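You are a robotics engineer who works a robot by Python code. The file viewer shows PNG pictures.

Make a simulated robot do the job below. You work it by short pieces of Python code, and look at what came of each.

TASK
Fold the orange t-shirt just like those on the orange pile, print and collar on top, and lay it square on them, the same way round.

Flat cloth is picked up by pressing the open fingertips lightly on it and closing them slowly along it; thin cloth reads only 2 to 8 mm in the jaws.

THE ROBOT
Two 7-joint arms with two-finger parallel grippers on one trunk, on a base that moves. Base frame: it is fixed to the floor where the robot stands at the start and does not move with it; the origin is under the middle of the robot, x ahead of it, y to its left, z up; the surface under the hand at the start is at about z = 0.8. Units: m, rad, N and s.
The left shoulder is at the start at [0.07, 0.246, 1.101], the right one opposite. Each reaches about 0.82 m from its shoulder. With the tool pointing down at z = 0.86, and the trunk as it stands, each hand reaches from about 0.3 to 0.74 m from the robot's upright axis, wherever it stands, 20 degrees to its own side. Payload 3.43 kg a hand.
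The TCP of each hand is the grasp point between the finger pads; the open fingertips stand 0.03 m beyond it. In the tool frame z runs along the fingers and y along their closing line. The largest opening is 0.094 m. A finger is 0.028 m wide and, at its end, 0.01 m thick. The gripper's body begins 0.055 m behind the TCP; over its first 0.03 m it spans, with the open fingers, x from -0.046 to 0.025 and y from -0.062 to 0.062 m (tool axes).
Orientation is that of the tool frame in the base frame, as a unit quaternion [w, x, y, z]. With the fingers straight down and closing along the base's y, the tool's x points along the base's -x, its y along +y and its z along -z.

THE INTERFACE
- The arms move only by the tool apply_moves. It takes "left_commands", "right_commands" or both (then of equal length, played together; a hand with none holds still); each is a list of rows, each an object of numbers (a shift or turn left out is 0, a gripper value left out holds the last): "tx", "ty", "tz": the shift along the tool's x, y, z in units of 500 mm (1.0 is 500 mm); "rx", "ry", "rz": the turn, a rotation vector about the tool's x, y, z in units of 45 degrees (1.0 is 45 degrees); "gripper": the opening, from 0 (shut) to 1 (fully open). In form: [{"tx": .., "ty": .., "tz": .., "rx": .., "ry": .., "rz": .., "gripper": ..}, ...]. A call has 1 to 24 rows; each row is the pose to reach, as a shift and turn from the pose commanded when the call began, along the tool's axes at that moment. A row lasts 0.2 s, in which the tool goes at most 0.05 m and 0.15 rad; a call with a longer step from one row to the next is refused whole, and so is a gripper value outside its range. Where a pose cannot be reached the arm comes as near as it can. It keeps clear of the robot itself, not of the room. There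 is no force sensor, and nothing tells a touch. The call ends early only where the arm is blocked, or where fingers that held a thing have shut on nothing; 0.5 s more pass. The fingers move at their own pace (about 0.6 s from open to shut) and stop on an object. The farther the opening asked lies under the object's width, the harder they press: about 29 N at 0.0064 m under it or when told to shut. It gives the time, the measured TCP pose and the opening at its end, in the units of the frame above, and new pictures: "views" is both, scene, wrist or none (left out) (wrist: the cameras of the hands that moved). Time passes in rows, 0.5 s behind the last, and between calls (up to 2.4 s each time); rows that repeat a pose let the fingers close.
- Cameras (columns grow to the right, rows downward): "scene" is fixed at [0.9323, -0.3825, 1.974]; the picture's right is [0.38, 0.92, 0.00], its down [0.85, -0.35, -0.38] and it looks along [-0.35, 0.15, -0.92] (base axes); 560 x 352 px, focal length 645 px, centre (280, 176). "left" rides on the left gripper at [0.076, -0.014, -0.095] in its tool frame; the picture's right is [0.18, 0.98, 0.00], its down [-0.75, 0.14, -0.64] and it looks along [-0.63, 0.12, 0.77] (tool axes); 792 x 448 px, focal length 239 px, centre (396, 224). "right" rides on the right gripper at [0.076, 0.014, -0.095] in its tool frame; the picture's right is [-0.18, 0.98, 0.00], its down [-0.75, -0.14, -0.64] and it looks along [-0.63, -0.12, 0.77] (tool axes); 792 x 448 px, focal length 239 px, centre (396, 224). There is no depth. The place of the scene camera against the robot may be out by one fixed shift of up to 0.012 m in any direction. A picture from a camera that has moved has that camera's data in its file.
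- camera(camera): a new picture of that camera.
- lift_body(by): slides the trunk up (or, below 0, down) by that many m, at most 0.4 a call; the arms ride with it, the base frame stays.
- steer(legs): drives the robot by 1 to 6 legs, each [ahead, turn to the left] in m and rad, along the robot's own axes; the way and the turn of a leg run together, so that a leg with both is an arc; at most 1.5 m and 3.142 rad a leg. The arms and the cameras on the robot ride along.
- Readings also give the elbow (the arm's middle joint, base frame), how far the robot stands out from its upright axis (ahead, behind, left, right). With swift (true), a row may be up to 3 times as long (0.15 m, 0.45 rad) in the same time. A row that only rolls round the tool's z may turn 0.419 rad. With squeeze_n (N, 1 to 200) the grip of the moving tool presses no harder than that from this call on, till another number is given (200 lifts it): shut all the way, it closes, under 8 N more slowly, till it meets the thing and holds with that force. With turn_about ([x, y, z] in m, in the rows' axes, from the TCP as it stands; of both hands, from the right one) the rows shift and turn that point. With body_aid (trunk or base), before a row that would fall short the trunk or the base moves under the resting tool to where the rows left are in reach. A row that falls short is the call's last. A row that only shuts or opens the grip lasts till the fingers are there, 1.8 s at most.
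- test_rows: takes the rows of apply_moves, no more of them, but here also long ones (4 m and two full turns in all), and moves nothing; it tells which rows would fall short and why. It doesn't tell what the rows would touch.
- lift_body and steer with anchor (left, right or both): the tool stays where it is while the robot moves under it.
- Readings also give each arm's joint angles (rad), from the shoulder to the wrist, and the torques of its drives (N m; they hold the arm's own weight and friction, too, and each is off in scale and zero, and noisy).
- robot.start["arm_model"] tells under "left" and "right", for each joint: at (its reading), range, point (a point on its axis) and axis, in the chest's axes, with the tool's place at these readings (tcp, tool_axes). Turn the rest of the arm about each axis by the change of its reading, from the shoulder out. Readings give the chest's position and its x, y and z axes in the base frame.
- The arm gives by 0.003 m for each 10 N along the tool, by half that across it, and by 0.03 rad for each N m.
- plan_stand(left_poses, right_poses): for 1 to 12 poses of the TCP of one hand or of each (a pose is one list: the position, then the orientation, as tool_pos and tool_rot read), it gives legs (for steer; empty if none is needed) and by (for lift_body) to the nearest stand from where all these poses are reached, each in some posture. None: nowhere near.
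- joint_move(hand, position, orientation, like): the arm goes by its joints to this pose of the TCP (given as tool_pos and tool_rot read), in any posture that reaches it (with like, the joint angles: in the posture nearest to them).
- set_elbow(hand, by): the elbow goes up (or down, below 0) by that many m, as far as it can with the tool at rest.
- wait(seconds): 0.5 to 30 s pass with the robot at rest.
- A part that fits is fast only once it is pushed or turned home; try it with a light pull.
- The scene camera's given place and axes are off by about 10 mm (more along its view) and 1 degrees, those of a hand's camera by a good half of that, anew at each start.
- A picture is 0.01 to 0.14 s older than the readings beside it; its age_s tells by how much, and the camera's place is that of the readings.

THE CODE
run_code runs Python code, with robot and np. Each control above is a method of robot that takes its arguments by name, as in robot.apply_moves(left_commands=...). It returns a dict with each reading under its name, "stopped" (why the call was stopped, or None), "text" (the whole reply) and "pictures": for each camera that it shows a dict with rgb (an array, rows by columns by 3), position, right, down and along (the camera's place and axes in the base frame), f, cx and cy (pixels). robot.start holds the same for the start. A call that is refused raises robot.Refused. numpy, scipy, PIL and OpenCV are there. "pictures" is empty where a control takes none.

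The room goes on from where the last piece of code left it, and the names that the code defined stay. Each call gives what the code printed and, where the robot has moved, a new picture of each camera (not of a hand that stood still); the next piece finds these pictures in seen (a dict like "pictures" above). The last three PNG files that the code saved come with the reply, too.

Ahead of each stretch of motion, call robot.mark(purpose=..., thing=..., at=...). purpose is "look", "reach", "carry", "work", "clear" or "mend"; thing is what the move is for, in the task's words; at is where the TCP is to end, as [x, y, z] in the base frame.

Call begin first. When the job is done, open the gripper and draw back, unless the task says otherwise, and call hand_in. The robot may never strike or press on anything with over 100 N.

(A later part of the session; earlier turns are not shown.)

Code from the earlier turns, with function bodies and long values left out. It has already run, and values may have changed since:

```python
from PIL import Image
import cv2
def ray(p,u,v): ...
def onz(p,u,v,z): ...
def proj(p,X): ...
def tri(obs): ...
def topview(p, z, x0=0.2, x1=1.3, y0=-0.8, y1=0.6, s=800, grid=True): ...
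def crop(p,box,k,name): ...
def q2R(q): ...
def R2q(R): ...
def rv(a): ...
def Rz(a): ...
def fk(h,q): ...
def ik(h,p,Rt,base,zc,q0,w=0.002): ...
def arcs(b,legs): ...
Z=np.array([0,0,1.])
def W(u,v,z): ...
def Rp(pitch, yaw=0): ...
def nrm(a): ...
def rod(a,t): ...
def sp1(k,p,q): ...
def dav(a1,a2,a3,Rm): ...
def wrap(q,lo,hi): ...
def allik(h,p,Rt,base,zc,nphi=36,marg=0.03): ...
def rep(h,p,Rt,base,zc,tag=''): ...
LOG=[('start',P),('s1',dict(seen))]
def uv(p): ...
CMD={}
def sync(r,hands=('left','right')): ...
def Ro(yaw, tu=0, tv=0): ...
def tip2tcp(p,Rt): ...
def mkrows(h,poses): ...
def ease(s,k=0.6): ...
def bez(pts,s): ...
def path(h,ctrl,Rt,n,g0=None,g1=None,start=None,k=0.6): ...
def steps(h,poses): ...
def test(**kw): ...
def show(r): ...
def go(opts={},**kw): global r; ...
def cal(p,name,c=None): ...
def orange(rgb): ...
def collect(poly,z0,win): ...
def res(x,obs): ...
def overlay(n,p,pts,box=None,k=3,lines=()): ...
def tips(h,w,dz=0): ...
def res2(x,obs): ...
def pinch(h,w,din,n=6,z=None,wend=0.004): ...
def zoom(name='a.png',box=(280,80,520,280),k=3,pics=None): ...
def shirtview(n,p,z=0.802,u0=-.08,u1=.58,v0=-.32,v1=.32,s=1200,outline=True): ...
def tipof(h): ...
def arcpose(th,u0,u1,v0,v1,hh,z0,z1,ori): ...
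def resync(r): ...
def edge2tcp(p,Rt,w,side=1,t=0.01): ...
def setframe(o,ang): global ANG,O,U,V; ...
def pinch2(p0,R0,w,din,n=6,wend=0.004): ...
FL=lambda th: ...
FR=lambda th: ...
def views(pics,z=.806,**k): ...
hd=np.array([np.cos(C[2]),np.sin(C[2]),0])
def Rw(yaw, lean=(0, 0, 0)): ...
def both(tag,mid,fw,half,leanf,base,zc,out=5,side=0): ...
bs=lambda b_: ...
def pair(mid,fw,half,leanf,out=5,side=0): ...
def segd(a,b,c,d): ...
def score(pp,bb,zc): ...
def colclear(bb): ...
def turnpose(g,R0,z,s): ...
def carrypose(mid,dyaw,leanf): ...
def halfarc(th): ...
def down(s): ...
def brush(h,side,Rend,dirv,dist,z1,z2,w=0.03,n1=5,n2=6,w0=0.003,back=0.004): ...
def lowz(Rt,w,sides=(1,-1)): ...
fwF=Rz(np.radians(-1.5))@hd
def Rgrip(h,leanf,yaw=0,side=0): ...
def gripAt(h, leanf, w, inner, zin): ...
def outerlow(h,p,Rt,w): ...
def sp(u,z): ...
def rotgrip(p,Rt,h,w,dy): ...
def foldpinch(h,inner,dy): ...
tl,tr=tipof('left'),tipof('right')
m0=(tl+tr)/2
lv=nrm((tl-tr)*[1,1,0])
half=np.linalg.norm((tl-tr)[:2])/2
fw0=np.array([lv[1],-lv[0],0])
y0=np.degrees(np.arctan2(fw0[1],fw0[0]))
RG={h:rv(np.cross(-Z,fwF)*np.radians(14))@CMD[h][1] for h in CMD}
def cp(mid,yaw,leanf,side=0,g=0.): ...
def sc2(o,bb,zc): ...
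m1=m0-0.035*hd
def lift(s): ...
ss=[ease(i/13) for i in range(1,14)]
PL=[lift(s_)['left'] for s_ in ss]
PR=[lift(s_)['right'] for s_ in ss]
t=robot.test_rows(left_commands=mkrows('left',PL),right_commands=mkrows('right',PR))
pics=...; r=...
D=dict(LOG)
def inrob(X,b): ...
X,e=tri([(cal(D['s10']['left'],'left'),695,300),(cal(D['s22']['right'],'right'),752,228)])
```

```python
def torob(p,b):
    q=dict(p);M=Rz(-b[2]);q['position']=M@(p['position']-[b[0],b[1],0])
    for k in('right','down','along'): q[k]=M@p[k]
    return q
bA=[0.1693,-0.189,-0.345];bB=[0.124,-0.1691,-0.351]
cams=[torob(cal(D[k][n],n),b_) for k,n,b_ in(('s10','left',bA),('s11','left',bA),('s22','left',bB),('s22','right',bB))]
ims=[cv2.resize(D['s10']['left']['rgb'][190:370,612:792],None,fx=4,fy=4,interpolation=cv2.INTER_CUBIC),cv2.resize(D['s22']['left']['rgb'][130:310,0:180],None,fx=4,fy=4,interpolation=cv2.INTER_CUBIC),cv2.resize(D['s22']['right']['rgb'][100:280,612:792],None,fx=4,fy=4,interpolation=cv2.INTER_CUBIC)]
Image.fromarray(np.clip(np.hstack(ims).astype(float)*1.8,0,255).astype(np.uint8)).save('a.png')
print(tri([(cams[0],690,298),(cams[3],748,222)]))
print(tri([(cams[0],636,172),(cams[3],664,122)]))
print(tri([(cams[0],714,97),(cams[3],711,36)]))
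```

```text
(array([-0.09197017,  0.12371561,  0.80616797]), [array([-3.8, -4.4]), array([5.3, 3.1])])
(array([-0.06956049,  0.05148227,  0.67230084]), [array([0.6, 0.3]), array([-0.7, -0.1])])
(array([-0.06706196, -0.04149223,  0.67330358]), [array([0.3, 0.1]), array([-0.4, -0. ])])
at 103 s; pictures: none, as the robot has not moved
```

```python
b=np.array(r['robot x, y, heading']);hb=np.degrees(b[2])
m2=np.r_[b[:2],0]+Rz(b[2])@[0.60,0.04,1.11];yaw2=hb+74.5
def turnair(s): return cp(bez([m1,m1+0.035*Z,m2],s),y0+(yaw2-y0)*s,10+45*s,11*s)
ss=[ease(i/20,.8) for i in range(1,21)]
PL=[turnair(s_)['left'] for s_ in ss];PR=[turnair(s_)['right'] for s_ in ss]
test(left=PL,right=PR)
for s_ in(.25,.5,.75,1):
    for h in('left','right'): rep(h,*turnair(s_)[h][:2],b,1.2,str(s_))
```

```text
left 20 max step (np.float64(0.009), 0.105)
right 20 max step (np.float64(0.015), 0.105)
every row is in reach
0.25 left d=0.368 | q6+ phi 10..120 n=14 q5 2.4..0.0 q7 2.6..2.1 | q6- phi 10..120 n=14 q5 -0.4..-1.1 q7 -0.2..1.0 
0.25 right d=0.415 | q6+ phi 0..130 n=14 q5 2.8..-0.3 q7 1.7..1.2 | q6- phi -10..130 n=15 q5 0.3..-1.1 q7 -1.4..0.4 
0.5 left d=0.359 | q6+ phi 10..110 n=8 q5 1.8..-0.3 q7 -2.9..2.3 | q6- phi 10..110 n=11 q5 -0.9..-1.0 q7 0.7..1.6 
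0.5 right d=0.417 | q6+ phi -10..130 n=15 q5 -2.7..0.1 q7 0.7..1.2 | q6- phi -10..130 n=16 q5 0.7..-1.5 q7 -2.2..-0.4 
0.75 left d=0.402 | q6+ phi 0..80 n=8 q5 1.8..0.1 q7 -2.6..2.9 | q6- phi 0..80 n=9 q5 -0.8..-1.0 q7 1.1..1.8 
0.75 right d=0.450 | q6+ phi -10..130 n=15 q5 -2.0..0.5 q7 -0.2..1.1 | q6- phi 0..130 n=15 q5 1.2..-1.6 q7 -3.0..-1.0 
1 left d=0.488 | q6+ phi 10..40 n=4 q5 1.4..0.8 q7 -2.7..-2.9 | q6- phi 10..60 n=6 q5 -0.7..-0.8 q7 1.5..2.0 
1 right d=0.524 | q6+ phi -10..130 n=13 q5 -2.0..1.0 q7 -0.6..0.7 | q6- phi 40..130 n=10 q5 0.4..-1.4 q7 -2.8..-1.7
at 105 s; pictures: scene
```

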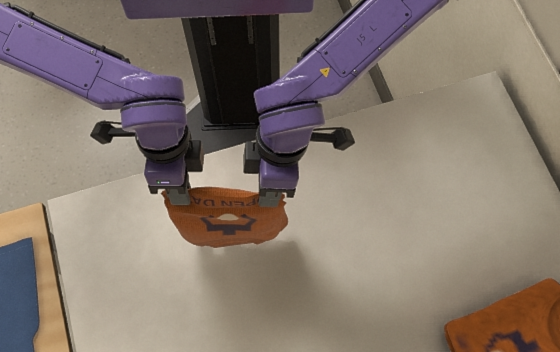

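```python
r=go({'views':'both'},left=PL,right=PR);pics=r['pictures'];LOG.append(('s29',pics));print(r['stands out'])
bT=[0.362,-0.11,0.255]
def atstand(X): return np.r_[bT[:2],0]+Rz(bT[2])@inrob(np.array(X),b)
print('left elbow at stand',atstand(r['left_elbow']),'mid',atstand(m2))
```

```text
t 110.1 stopped None base [0.124, -0.1691, -0.351] chest z 1.2021
left [0.6256, -0.3128, 1.1253] err mm [-1.1  0.4 -0.8] rad [-0.    -0.004 -0.001] w 0.0062 
   q [2.372, -0.195, 0.873, 1.564, -0.798, -1.93, 1.627] tau [13.86, 6.09, 2.94, -6.08, -0.92, -0.69, 0.1] elbow [0.443, -0.107, 1.39]
right [0.7357, -0.3925, 1.1257] err mm [-0.5  0.4 -1.2] rad [0.002 0.    0.004] w 0.0073 
   q [1.595, 0.538, 1.621, 1.37, -0.995, -0.827, -1.906] tau [19.15, 0.92, 9.58, 0.53, 0.09, 0.92, -0.09] elbow [0.313, -0.63, 1.21]
[0.7, 0.27, 0.31, 0.44]
left elbow at stand [0.58863317 0.12269166 1.39      ] mid [0.93250816 0.08005378 1.11      ]
at 110 s; pictures: scene, right, left
```

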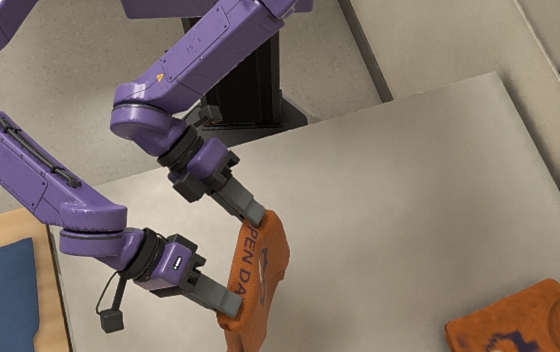

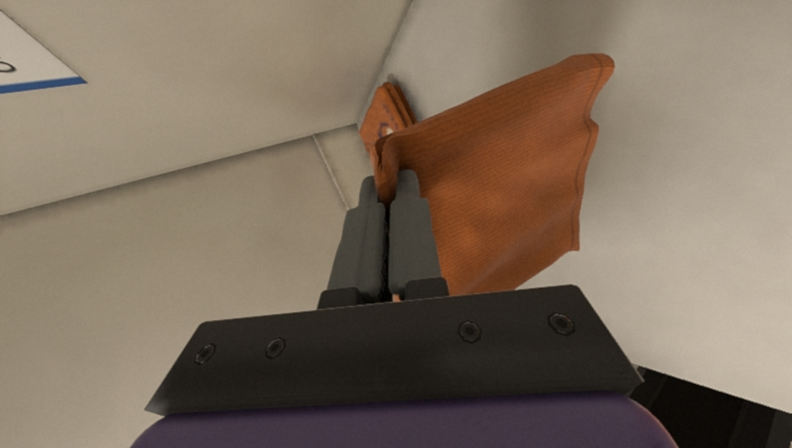

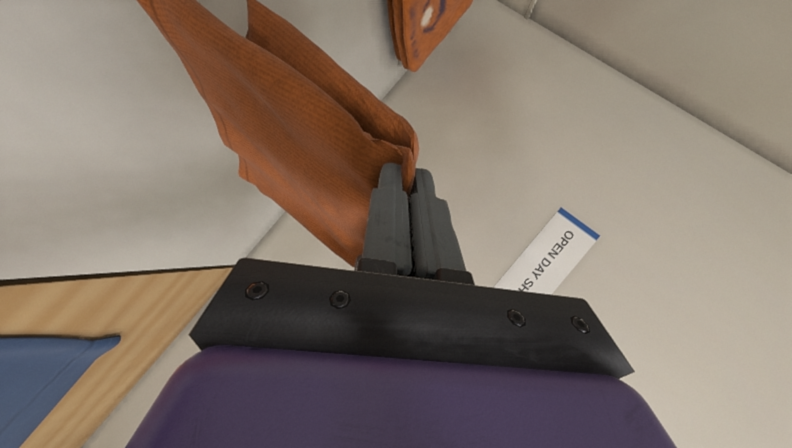

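```python
cl,cr,cs=[cal(pics[n],n) for n in('left','right','scene')]
print('far hem corner',tri([(cr,611,62),(cl,243,179)]),'tips',tipof('left'),tipof('right'))
print('sign corners',tri([(cl,560,208),(cr,72,76)]),tri([(cl,600,237),(cr,87,83)]))
print('table far-left corner',onz(cr,357,125,.8))
crop(pics['left'],(470,190,620,310),6,'a.png')
print(arcs(b,[[0,0.595],[0.245,0]]))
```

```text
far hem corner (array([ 0.77607309, -0.41218658,  0.90848139]), [array([-1.5,  0.2]), array([-0.8,  0.2])]) tips [ 0.64816856 -0.29987981  1.11      ] [ 0.75417362 -0.37580226  1.11      ]
sign corners (array([ 1.13945751, -0.0649903 ,  1.32681952]), [array([1. , 0.9]), array([ 2.8, -0.4])]) (array([ 1.06206023, -0.1070365 ,  1.34447545]), [array([-26.4, -11.5]), array([-35.7,  23.4])])
table far-left corner [1.1332908  0.26085787 0.8       ]
[array([ 0.124, -0.169,  0.244]), array([ 0.362, -0.11 ,  0.244])]
at 110 s; pictures: a.png
```

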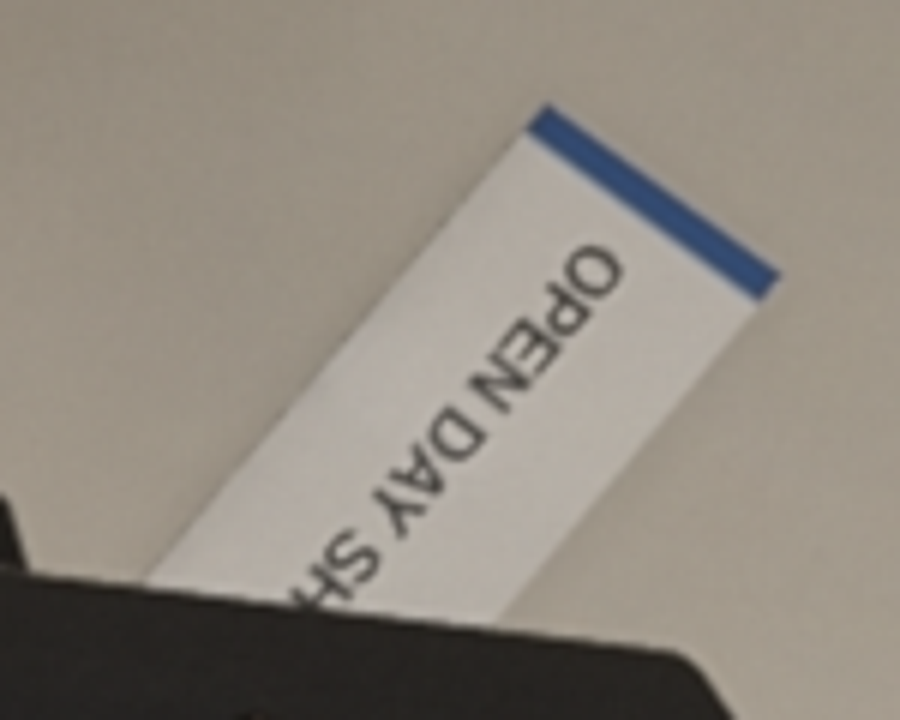

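```python
r=robot.steer(legs=[[0.0,0.595],[0.243,0]]);resync(r);show(r);print(r['stands out'],r['stopped'])
```

```text
t 115.1 stopped None base [0.3671, -0.108, 0.241] chest z 1.2021
left [0.8566, 0.0528, 1.126] err mm [-0.6  0.4  0.4] rad [0. 0. 0.] w 0.0062 
   q [2.375, -0.197, 0.873, 1.566, -0.796, -1.929, 1.625] tau [13.68, 6.01, 2.82, -6.2, -0.87, -0.69, 0.13] elbow [0.591, 0.121, 1.39]
right [0.9923, 0.0485, 1.1262] err mm [-0.6  0.4  0.4] rad [0. 0. 0.] w 0.0073 
   q [1.595, 0.541, 1.62, 1.374, -0.997, -0.822, -1.906] tau [19.8, -0.03, 8.97, 0.09, -0.01, 0.84, -0.05] elbow [0.776, -0.386, 1.21]
[0.7, 0.27, 0.31, 0.44] None
at 115 s; pictures: scene, right, left
```

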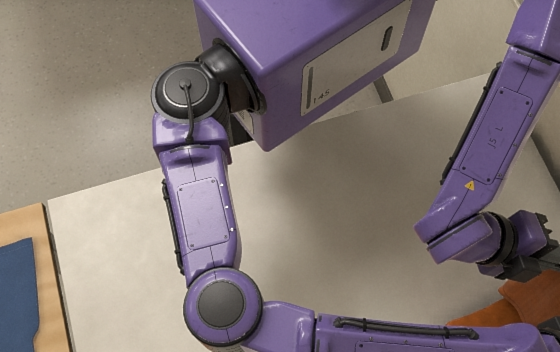

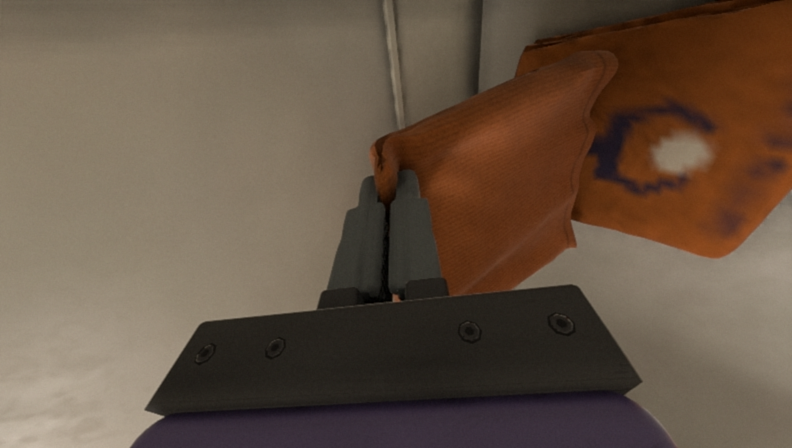

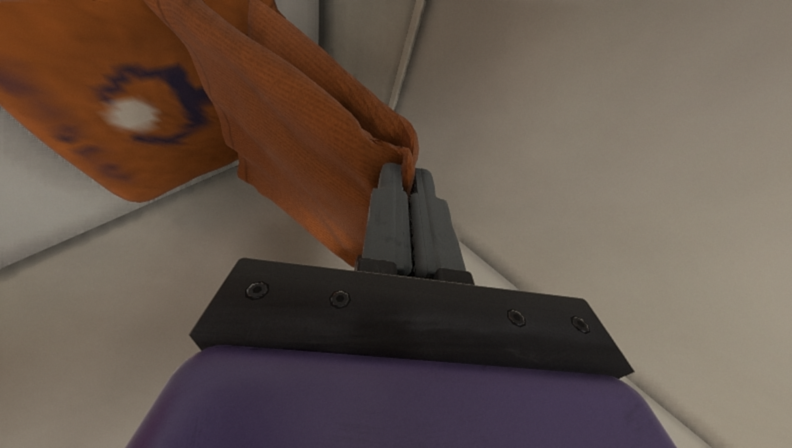

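```python
LOG.append(('s30',dict(seen)));D=dict(LOG)
cl,cr=cal(seen['left'],'left'),cal(seen['right'],'right')
def blob(p,box):
    f=p['rgb'][box[1]:box[3],box[0]:box[2]].astype(float);m=f[...,2]/(f[...,0]+1)>0.62;m&=f[...,0]>f[...,0].max()*.7
    yy,xx=np.nonzero(m);return xx.mean()+box[0]+.5,yy.mean()+box[1]+.5
a_=blob(seen['left'],(95,90,165,135));b_=blob(seen['right'],(645,125,720,180));c_=blob(D['s2']['left'],(640,196,672,220));print(a_,b_,c_)
print('dot',tri([(cl,*a_),(cr,*b_)]),tri([(cl,*a_),(cr,*b_),(cal(D['s2']['left'],'left'),*c_)]))
Image.fromarray(np.hstack([topview(p,.850,.82,1.12,-.1,.24,2000) for p in(cl,cr,cal(D['s2']['left'],'left'))])).save('a.png')
print(tipof('left'),tipof('right'))
```

```text
(np.float64(132.2552380952381), np.float64(114.86952380952381)) (np.float64(680.5060975609756), np.float64(154.1920731707317)) (np.float64(655.7727272727273), np.float64(207.74675324675326))
dot (array([0.95525225, 0.00838216, 0.85653027]), [array([-1.5,  0.3]), array([-1.8, -0.2])]) (array([0.95490846, 0.00857107, 0.85511038]), [array([-2.4, -1. ]), array([-1.7, -0.3]), array([-0. ,  0.6])])
[0.86763983 0.07548365 1.10953279] [0.99827057 0.07239607 1.10904119]
at 115 s; pictures: none, as the robot has not moved
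```

```python
def tv(p,z):
    im=topview(p,z,.82,1.12,-.1,.24,1800,grid=False)
    for x_ in np.arange(.85,1.12,.05):
        rr=int((1.12-x_)*1800);im[rr:rr+1,::6]=(0,255,255);cv2.putText(im,f'{x_:.2f}',(2,rr-2),0,.4,(0,255,255),1)
    for y_ in np.arange(-.05,.24,.05):
        c=int((.24-y_)*1800);im[::6,c:c+1]=(0,255,255);cv2.putText(im,f'{y_:.2f}',(c+2,12),0,.4,(0,255,255),1)
    return im
Image.fromarray(np.hstack([tv(p,.852) for p in(cl,cr,cal(D['s2']['left'],'left'))])).save('pile.png')
```

```text
at 115 s; pictures: pile.png
```

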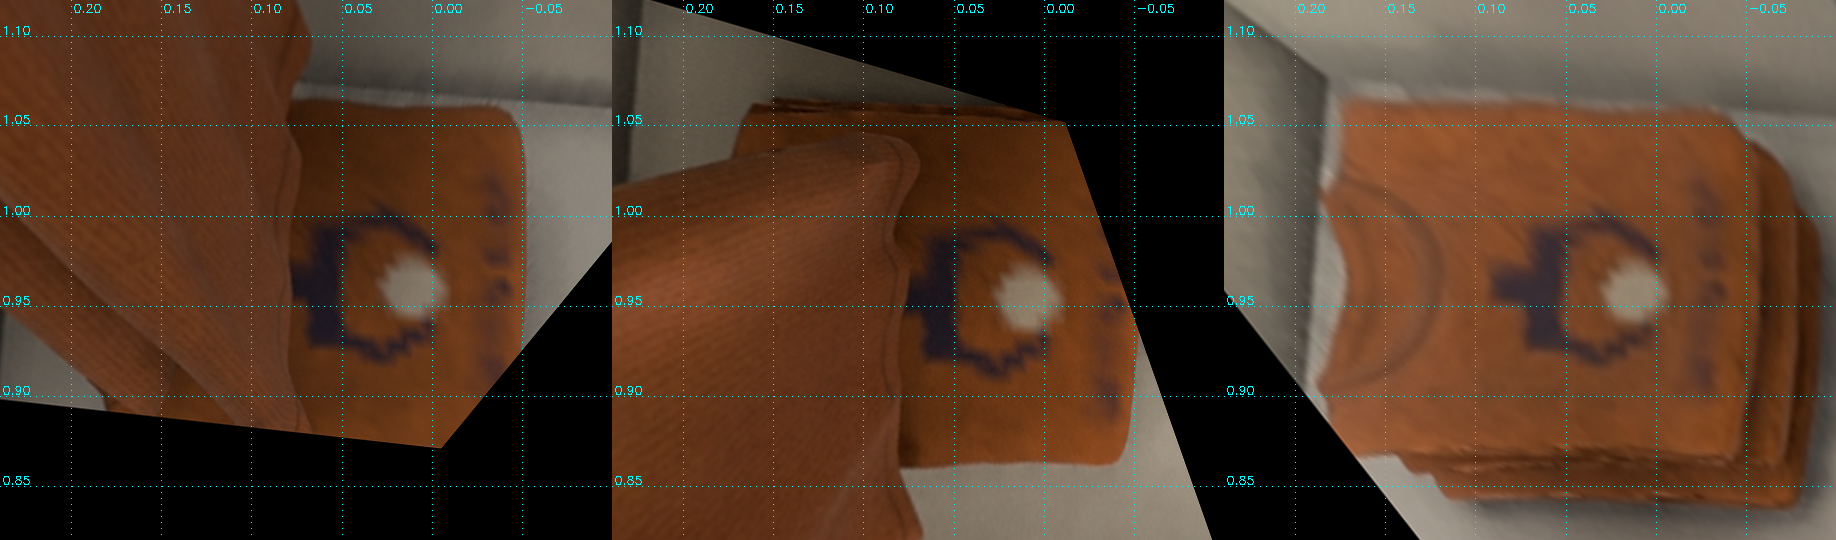

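```python
from scipy.interpolate import PchipInterpolator as PC
b=np.array(r['robot x, y, heading'])
mA=(tipof('left')+tipof('right'))/2;lv_=nrm(tipof('left')-tipof('right'));yA=np.degrees(np.arctan2(-lv_[0],lv_[1]));print(mA,yA)
XP=0.961;YAW=89.0
K1=np.array([[*mA,yA,55,11],[0.952,0.14,1.11,YAW,62,12],[XP+.003,0.195,1.098,YAW,69,12],[XP+.004,0.205,1.048,YAW,70,12]])
K2=np.array([K1[-1],[XP+.0035,0.17,1.036,YAW,66,12],[XP+.003,0.12,1.0,YAW,57,12],[XP+.002,0.06,0.95,YAW,48,12],[XP+.001,0.005,0.90,YAW,41,12],[XP,-0.028,0.875,YAW,37,12]])
def spl(K,n,k=.7):
    d=np.r_[0,np.cumsum(np.linalg.norm(np.diff(K[:,:3],axis=0),axis=1))];f=PC(d/d[-1],K);o=[f(ease(i/n,k)) for i in range(1,n+1)]
    o=[cp(a[:3],a[3],a[4],a[5]) for a in o];return [a['left'] for a in o],[a['right'] for a in o]
L1_,R1_=spl(K1,10);L2_,R2_=spl(K2,14)
test(left=L1_+L2_,right=R1_+R2_)
for a in (K1[-2],K1[-1],K2[2],K2[-1]):
    o=cp(a[:3],a[3],a[4],a[5]);print(a[:3],sc2(o,b,1.2),'cam',(o['right'][0]+o['right'][1]@[.105,.014,-.095]).round(3))
```

```text
[0.9329552  0.07393986 1.10928699] 88.64601486051379
left 24 max step (np.float64(0.027), 0.067)
right 24 max step (np.float64(0.027), 0.067)
every row is in reach
[0.964 0.195 1.098] (3, np.float64(0.5901374871192531), np.float64(0.13841709926412316)) cam [1.109 0.056 1.136]
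[0.965 0.205 1.048] (3, np.float64(0.6004319875605726), np.float64(0.13646650448848743)) cam [1.11  0.065 1.084]
[0.964 0.12  1.   ] (3, np.float64(0.567993628243621), np.float64(0.14009706001294295)) cam [ 1.109 -0.008  1.066]
[ 0.961 -0.028  0.875] (4, np.float64(0.5581122796721394), np.float64(0.13969284363479179)) cam [ 1.106 -0.126  0.98 ]
at 116 s; pictures: scene
```

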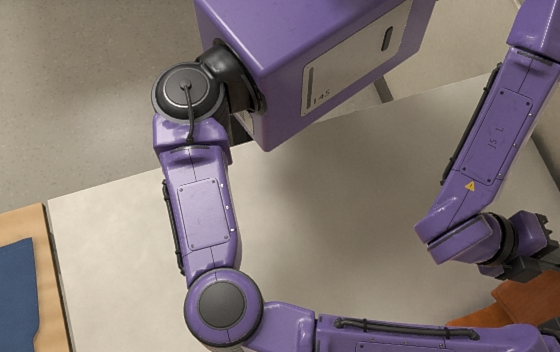

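```python
r=go({'views':'both'},left=L1_,right=R1_);pics=r['pictures'];LOG.append(('s31',pics));print(r['stands out'])
```

```text
t 118.7 stopped None base [0.3671, -0.108, 0.241] chest z 1.2026
left [0.8888, 0.1807, 1.0574] err mm [-0.3  1.  -0. ] rad [-0.     0.002  0.001] w 0.0062 
   q [2.185, -0.124, 0.59, 1.6, -1.159, -1.862, 1.639] tau [15.75, 3.85, 2.22, -5.34, -0.77, -0.83, 0.05] elbow [0.622, 0.157, 1.347]
right [1.0236, 0.1766, 1.0575] err mm [-0.9  0.5 -0.4] rad [-0.003 -0.    -0.002] w 0.0073 
   q [1.311, 0.047, 1.854, 0.752, -0.881, -0.635, -2.468] tau [21.78, -0.44, 6.14, 3.8, 0.37, 0.68, 0.02] elbow [0.761, -0.247, 1.136]
[0.76, 0.27, 0.31, 0.31]
at 119 s; pictures: scene, right, left
```

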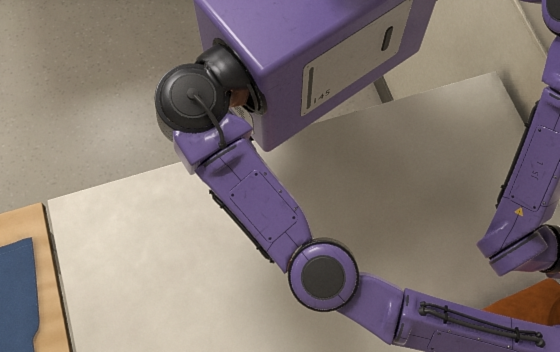

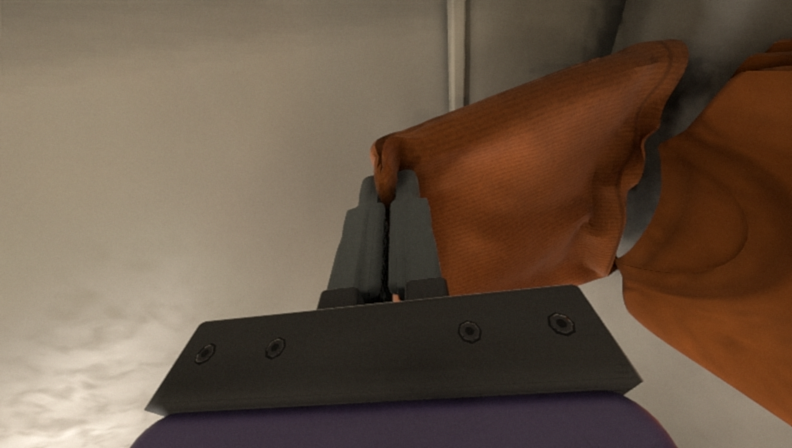

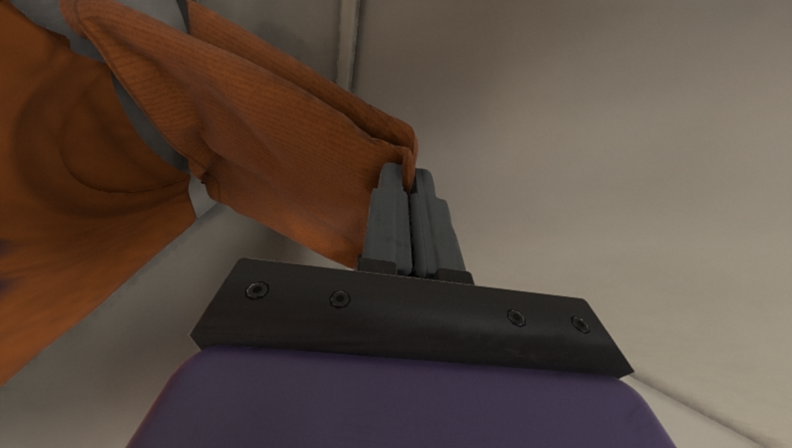

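```python
cl,cr=cal(pics['left'],'left'),cal(pics['right'],'right')
def bright(p,box,k,g=1.5): return np.clip(cv2.resize(p['rgb'][box[1]:box[3],box[0]:box[2]],None,fx=k,fy=k,interpolation=cv2.INTER_CUBIC).astype(float)*g,0,255).astype(np.uint8)
Image.fromarray(np.hstack([bright(pics['left'],(20,0,260,290),3),bright(pics['right'],(540,20,780,310),3)])).save('a.png')
print('far corner',tri([(cr,686,48),(cl,210,198)]));print('near corner',tri([(cr,606,277),(cl,72,5)]))
```

```text
far corner (array([1.07186881, 0.19758824, 0.83987184]), [array([ 2.7, -0.3]), array([ 1.1, -0.3])])
near corner (array([0.88275701, 0.19756313, 0.8480566 ]), [array([-1.4, -0.5]), array([-3. , -0.1])])
at 119 s; pictures: a.png
```

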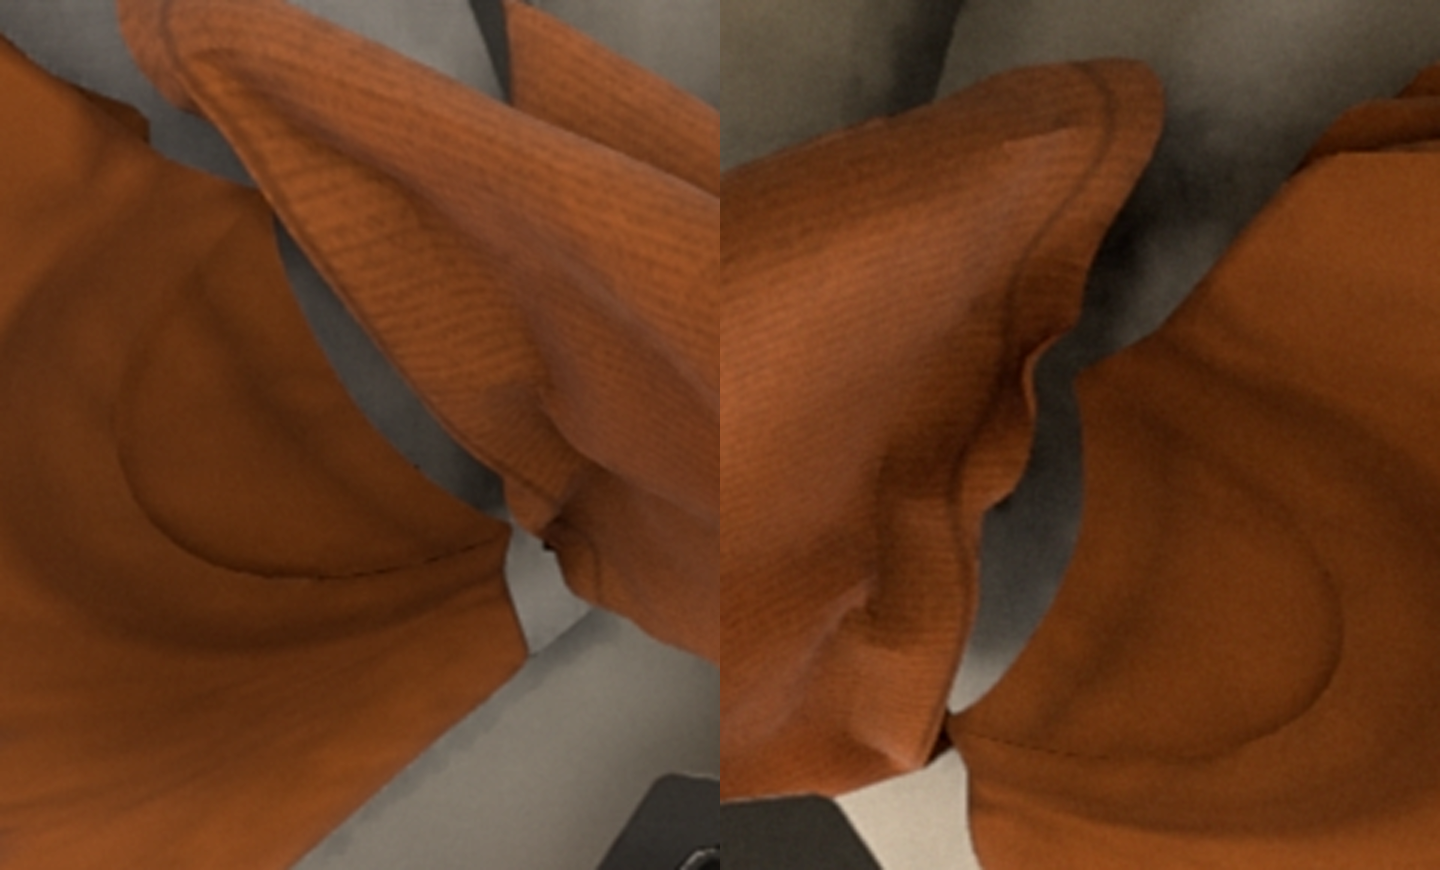

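```python
K3=np.array([K1[-1],[0.957,0.222,1.05,YAW,72,12],[0.952,0.228,1.036,YAW+.5,73,12]])
L3_,R3_=spl(K3,6)
K2=np.array([K3[-1],[0.953,0.18,1.03,YAW+.5,67,12],[0.956,0.12,0.997,YAW+1,57,12],[0.959,0.06,0.95,YAW+1.5,48,12],[0.961,0.005,0.90,YAW+1.5,41,12]])
L2_,R2_=spl(K2,14)
t=robot.test_rows(left_commands=mkrows('left',L3_+L2_),right_commands=mkrows('right',R3_+R2_));print(t['text'])
if 'every row is in reach' in t['text']:
    r=go({'views':'both'},left=L3_,right=R3_);pics=r['pictures'];LOG.append(('s32',pics))
    Image.fromarray(np.hstack([bright(pics['left'],(0,0,240,290),3),bright(pics['right'],(552,20,792,310),3)])).save('a.png')
```

```text
every row is in reach
t 121.2 stopped None base [0.3671, -0.108, 0.241] chest z 1.2028
left [0.8766, 0.2026, 1.0441] err mm [0.2 1.  0.1] rad [-0.004 -0.002 -0.002] w 0.0062 
   q [2.175, -0.119, 0.534, 1.656, -1.196, -1.866, 1.7] tau [14.99, 3.63, 2.0, -4.89, -0.85, -0.84, 0.0] elbow [0.624, 0.16, 1.344]
right [1.0113, 0.2, 1.044] err mm [-0.4  0.8 -0.5] rad [-0.002 -0.002 -0.002] w 0.0073 
   q [1.258, -0.031, 1.909, 0.681, -0.846, -0.606, -2.595] tau [20.56, -2.09, 5.95, 4.14, 0.49, 0.59, -0.06] elbow [0.751, -0.227, 1.123]
at 121 s; pictures: scene, right, left, a.png
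```

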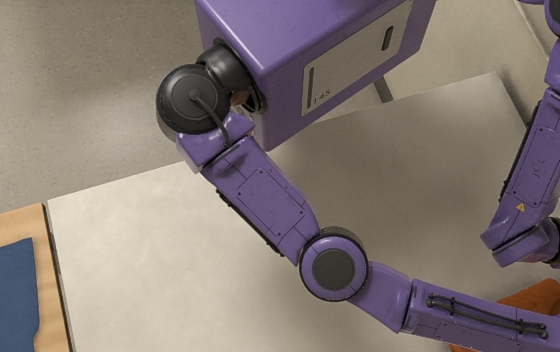

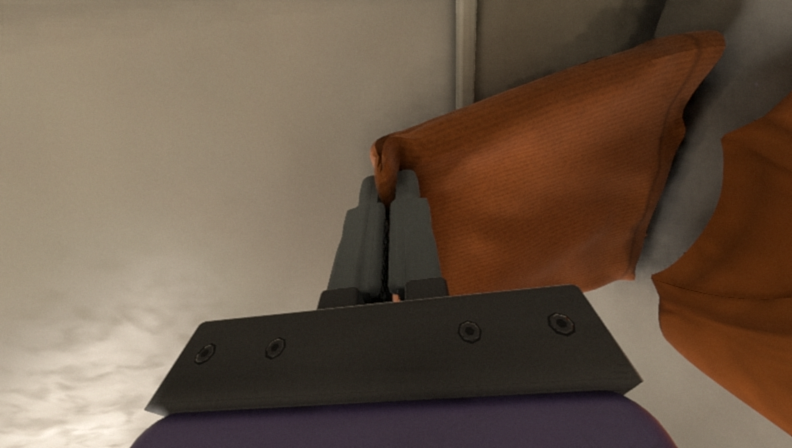

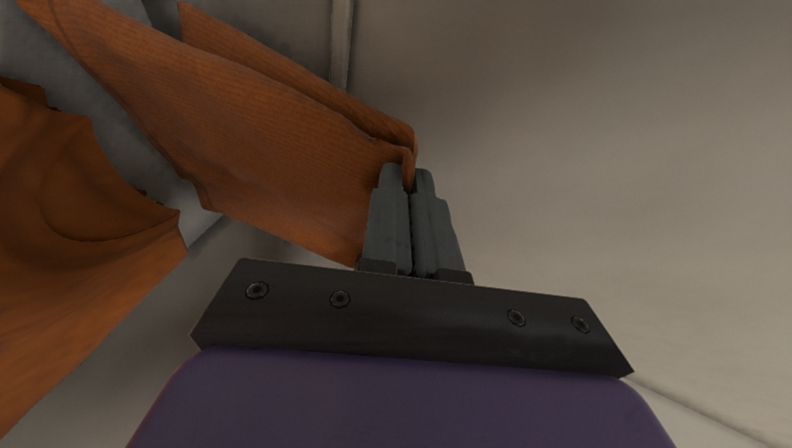

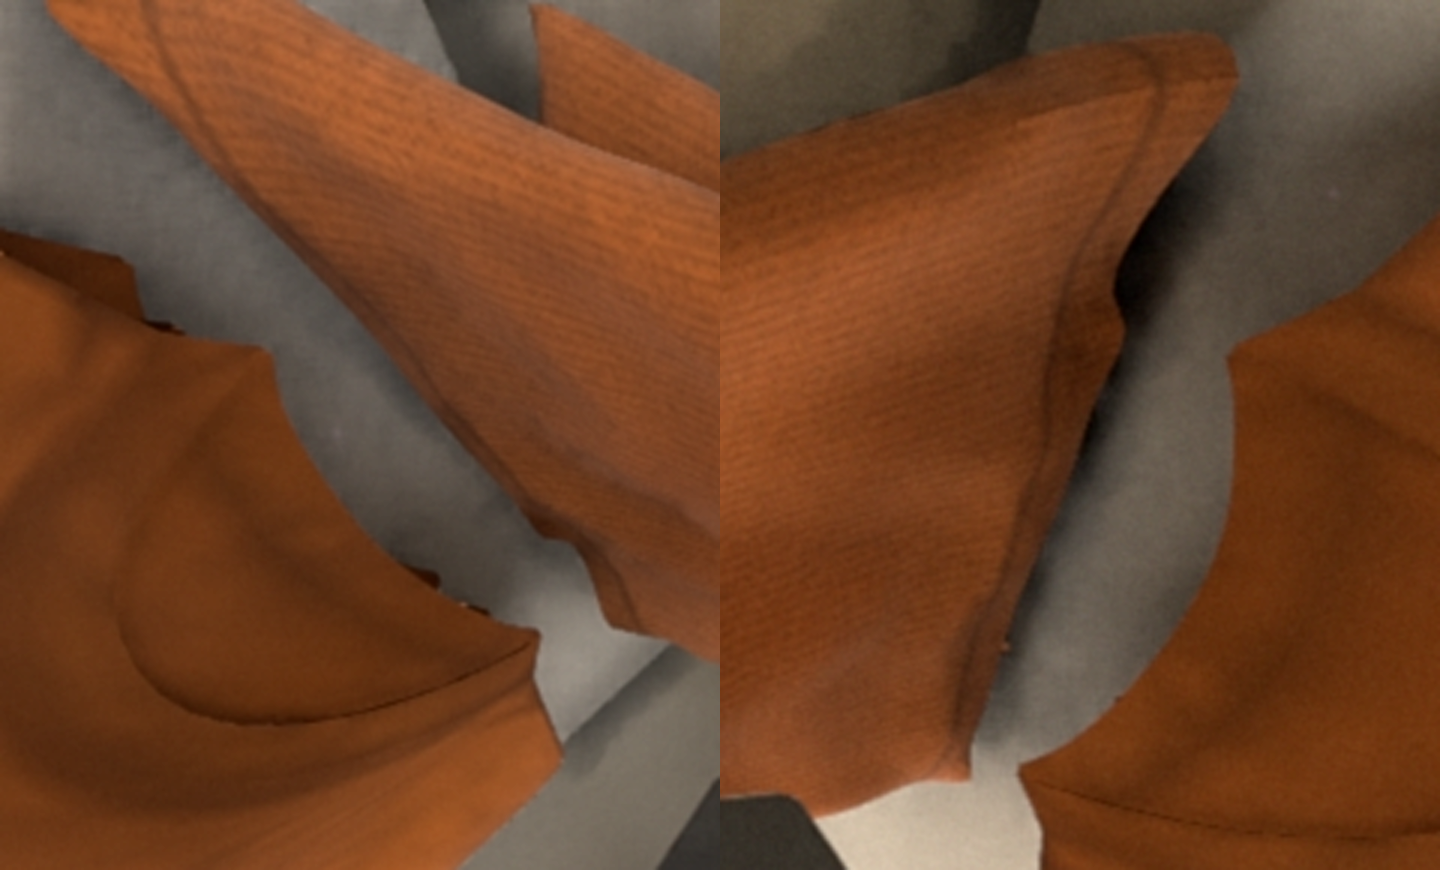

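```python
r=go({'views':'both'},left=L2_,right=R2_);pics=r['pictures'];LOG.append(('s33',pics))
def pileviews(pics,z=.865,name='b.png'):
    ims=[]
    for n in('left','right','scene'):
        im=tv(cal(pics[n],n),z)
        q=np.array([(0.865,-0.048),(0.865,0.168),(0.905,0.186),(1.016,0.184),(1.06,0.166),(1.056,-0.052)])
        cv2.polylines(im,[np.c_[(.24-q[:,1])*1800,(1.12-q[:,0])*1800].astype(np.int32)],True,(255,255,255),1);ims.append(im)
    Image.fromarray(np.hstack(ims)).save(name)
pileviews(pics)
```

```text
t 125.3 stopped None base [0.3671, -0.108, 0.241] chest z 1.2018
left [0.8859, -0.014, 0.9208] err mm [ 0.1  0.3 -0.3] rad [0.007 0.001 0.005] w 0.0059 
   q [1.709, -0.305, 0.923, 1.176, -1.183, -1.852, 1.791] tau [14.79, 1.71, 4.84, -3.35, -0.64, -0.45, 0.03] elbow [0.657, 0.106, 1.221]
right [1.0206, -0.0132, 0.9216] err mm [-0.5  0.8 -0.6] rad [ 0.     0.001 -0.001] w 0.0073 
   q [1.349, 0.515, 1.511, 1.18, -1.07, -0.794, -2.192] tau [20.06, 1.09, 7.86, 0.87, 0.15, 0.46, -0.01] elbow [0.771, -0.38, 1.141]
at 125 s; pictures: scene, right, left, b.png
```

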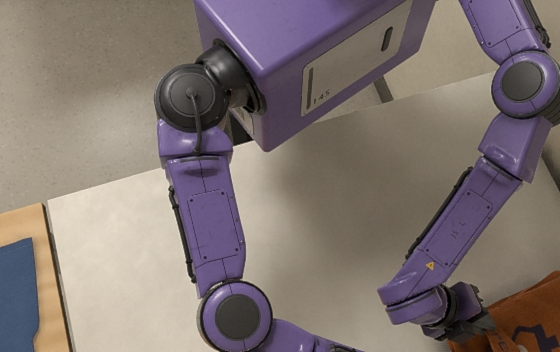

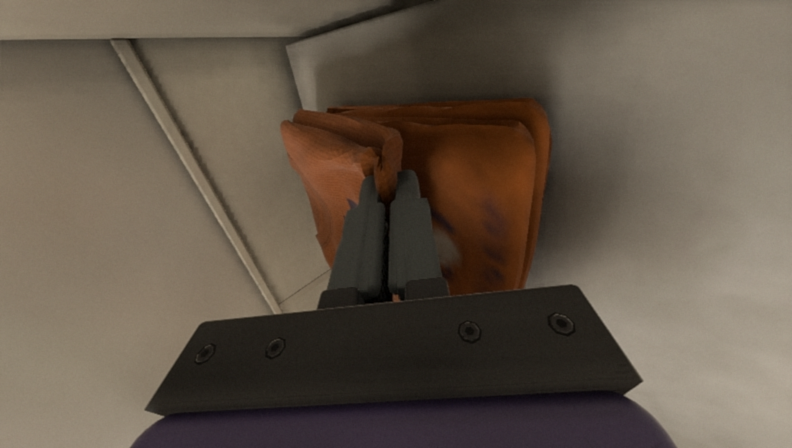

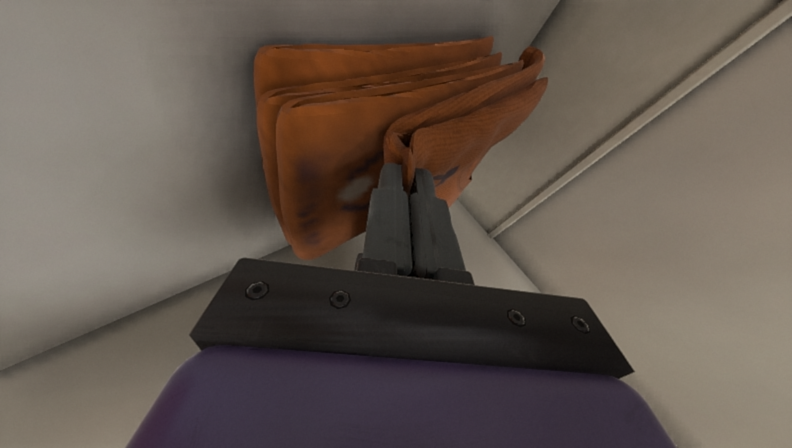

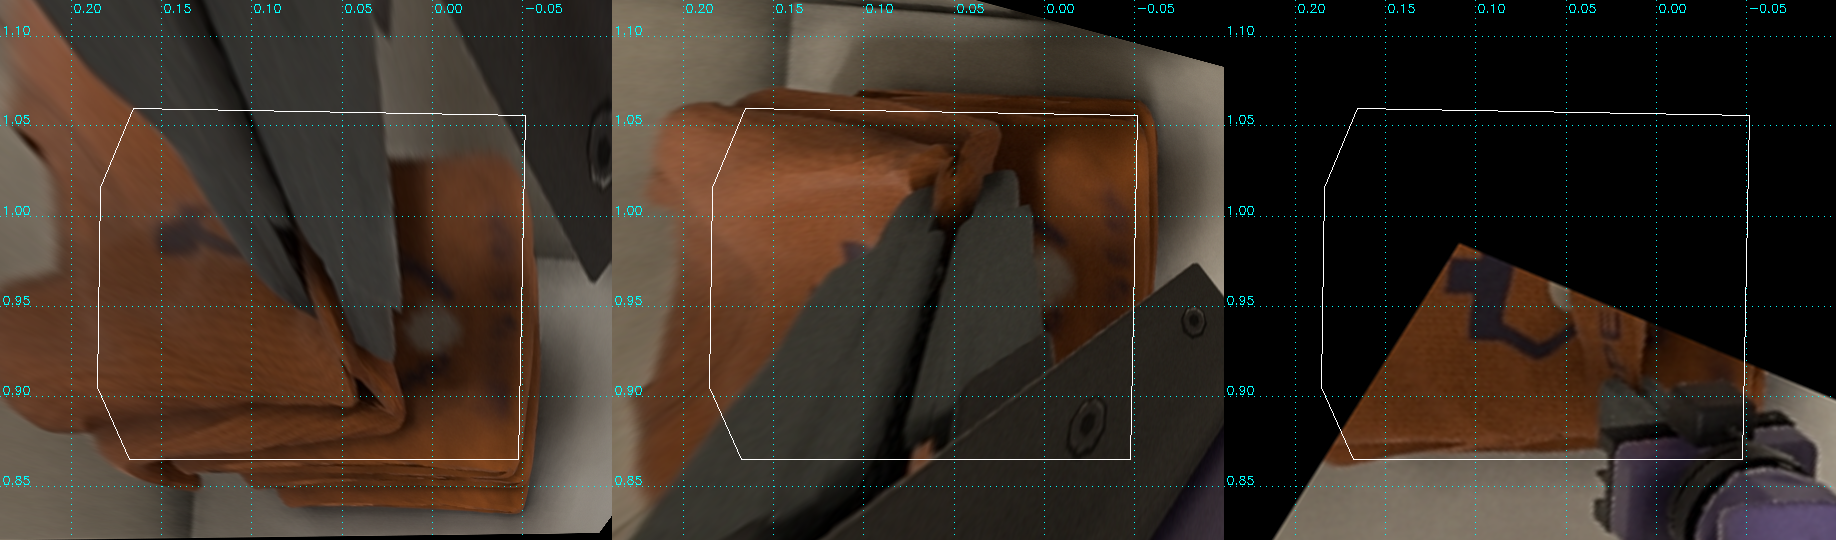

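```python
K4=np.array([K2[-1],[0.959,-0.015,0.886,YAW+1.3,39.5,12],[0.9575,-0.031,0.877,YAW+1,38,12]])
L4_,R4_=spl(K4,6)
t=robot.test_rows(left_commands=mkrows('left',L4_),right_commands=mkrows('right',R4_));print(t['text'])
if 'every row is in reach' in t['text']:
    r=go({'views':'both'},left=L4_,right=R4_);pics=r['pictures'];LOG.append(('s34',pics));pileviews(pics)
    Image.fromarray(np.hstack([bright(pics['left'],(280,20,580,280),3),bright(pics['right'],(240,50,540,310),3)])).save('a.png')
```

```text
every row is in reach
t 127.1 stopped None base [0.3671, -0.108, 0.241] chest z 1.2019
left [0.8817, -0.0468, 0.9003] err mm [-0.4  1.7  1.2] rad [ 0.01 -0.   -0.  ] w 0.0062 
   q [1.559, -0.332, 1.035, 1.08, -1.299, -1.918, 1.808] tau [12.1, -0.65, 5.59, -1.27, 0.26, 0.13, 0.23] elbow [0.656, 0.097, 1.183]
right [1.0167, -0.0481, 0.9012] err mm [-0.8  1.2  1. ] rad [0.006 0.001 0.006] w 0.0073 
   q [1.337, 0.593, 1.482, 1.237, -1.091, -0.792, -2.203] tau [18.15, 1.96, 6.83, 0.87, -0.08, 0.04, -0.01] elbow [0.766, -0.4031, 1.14]
at 127 s; pictures: scene, right, left, b.png, a.png
```

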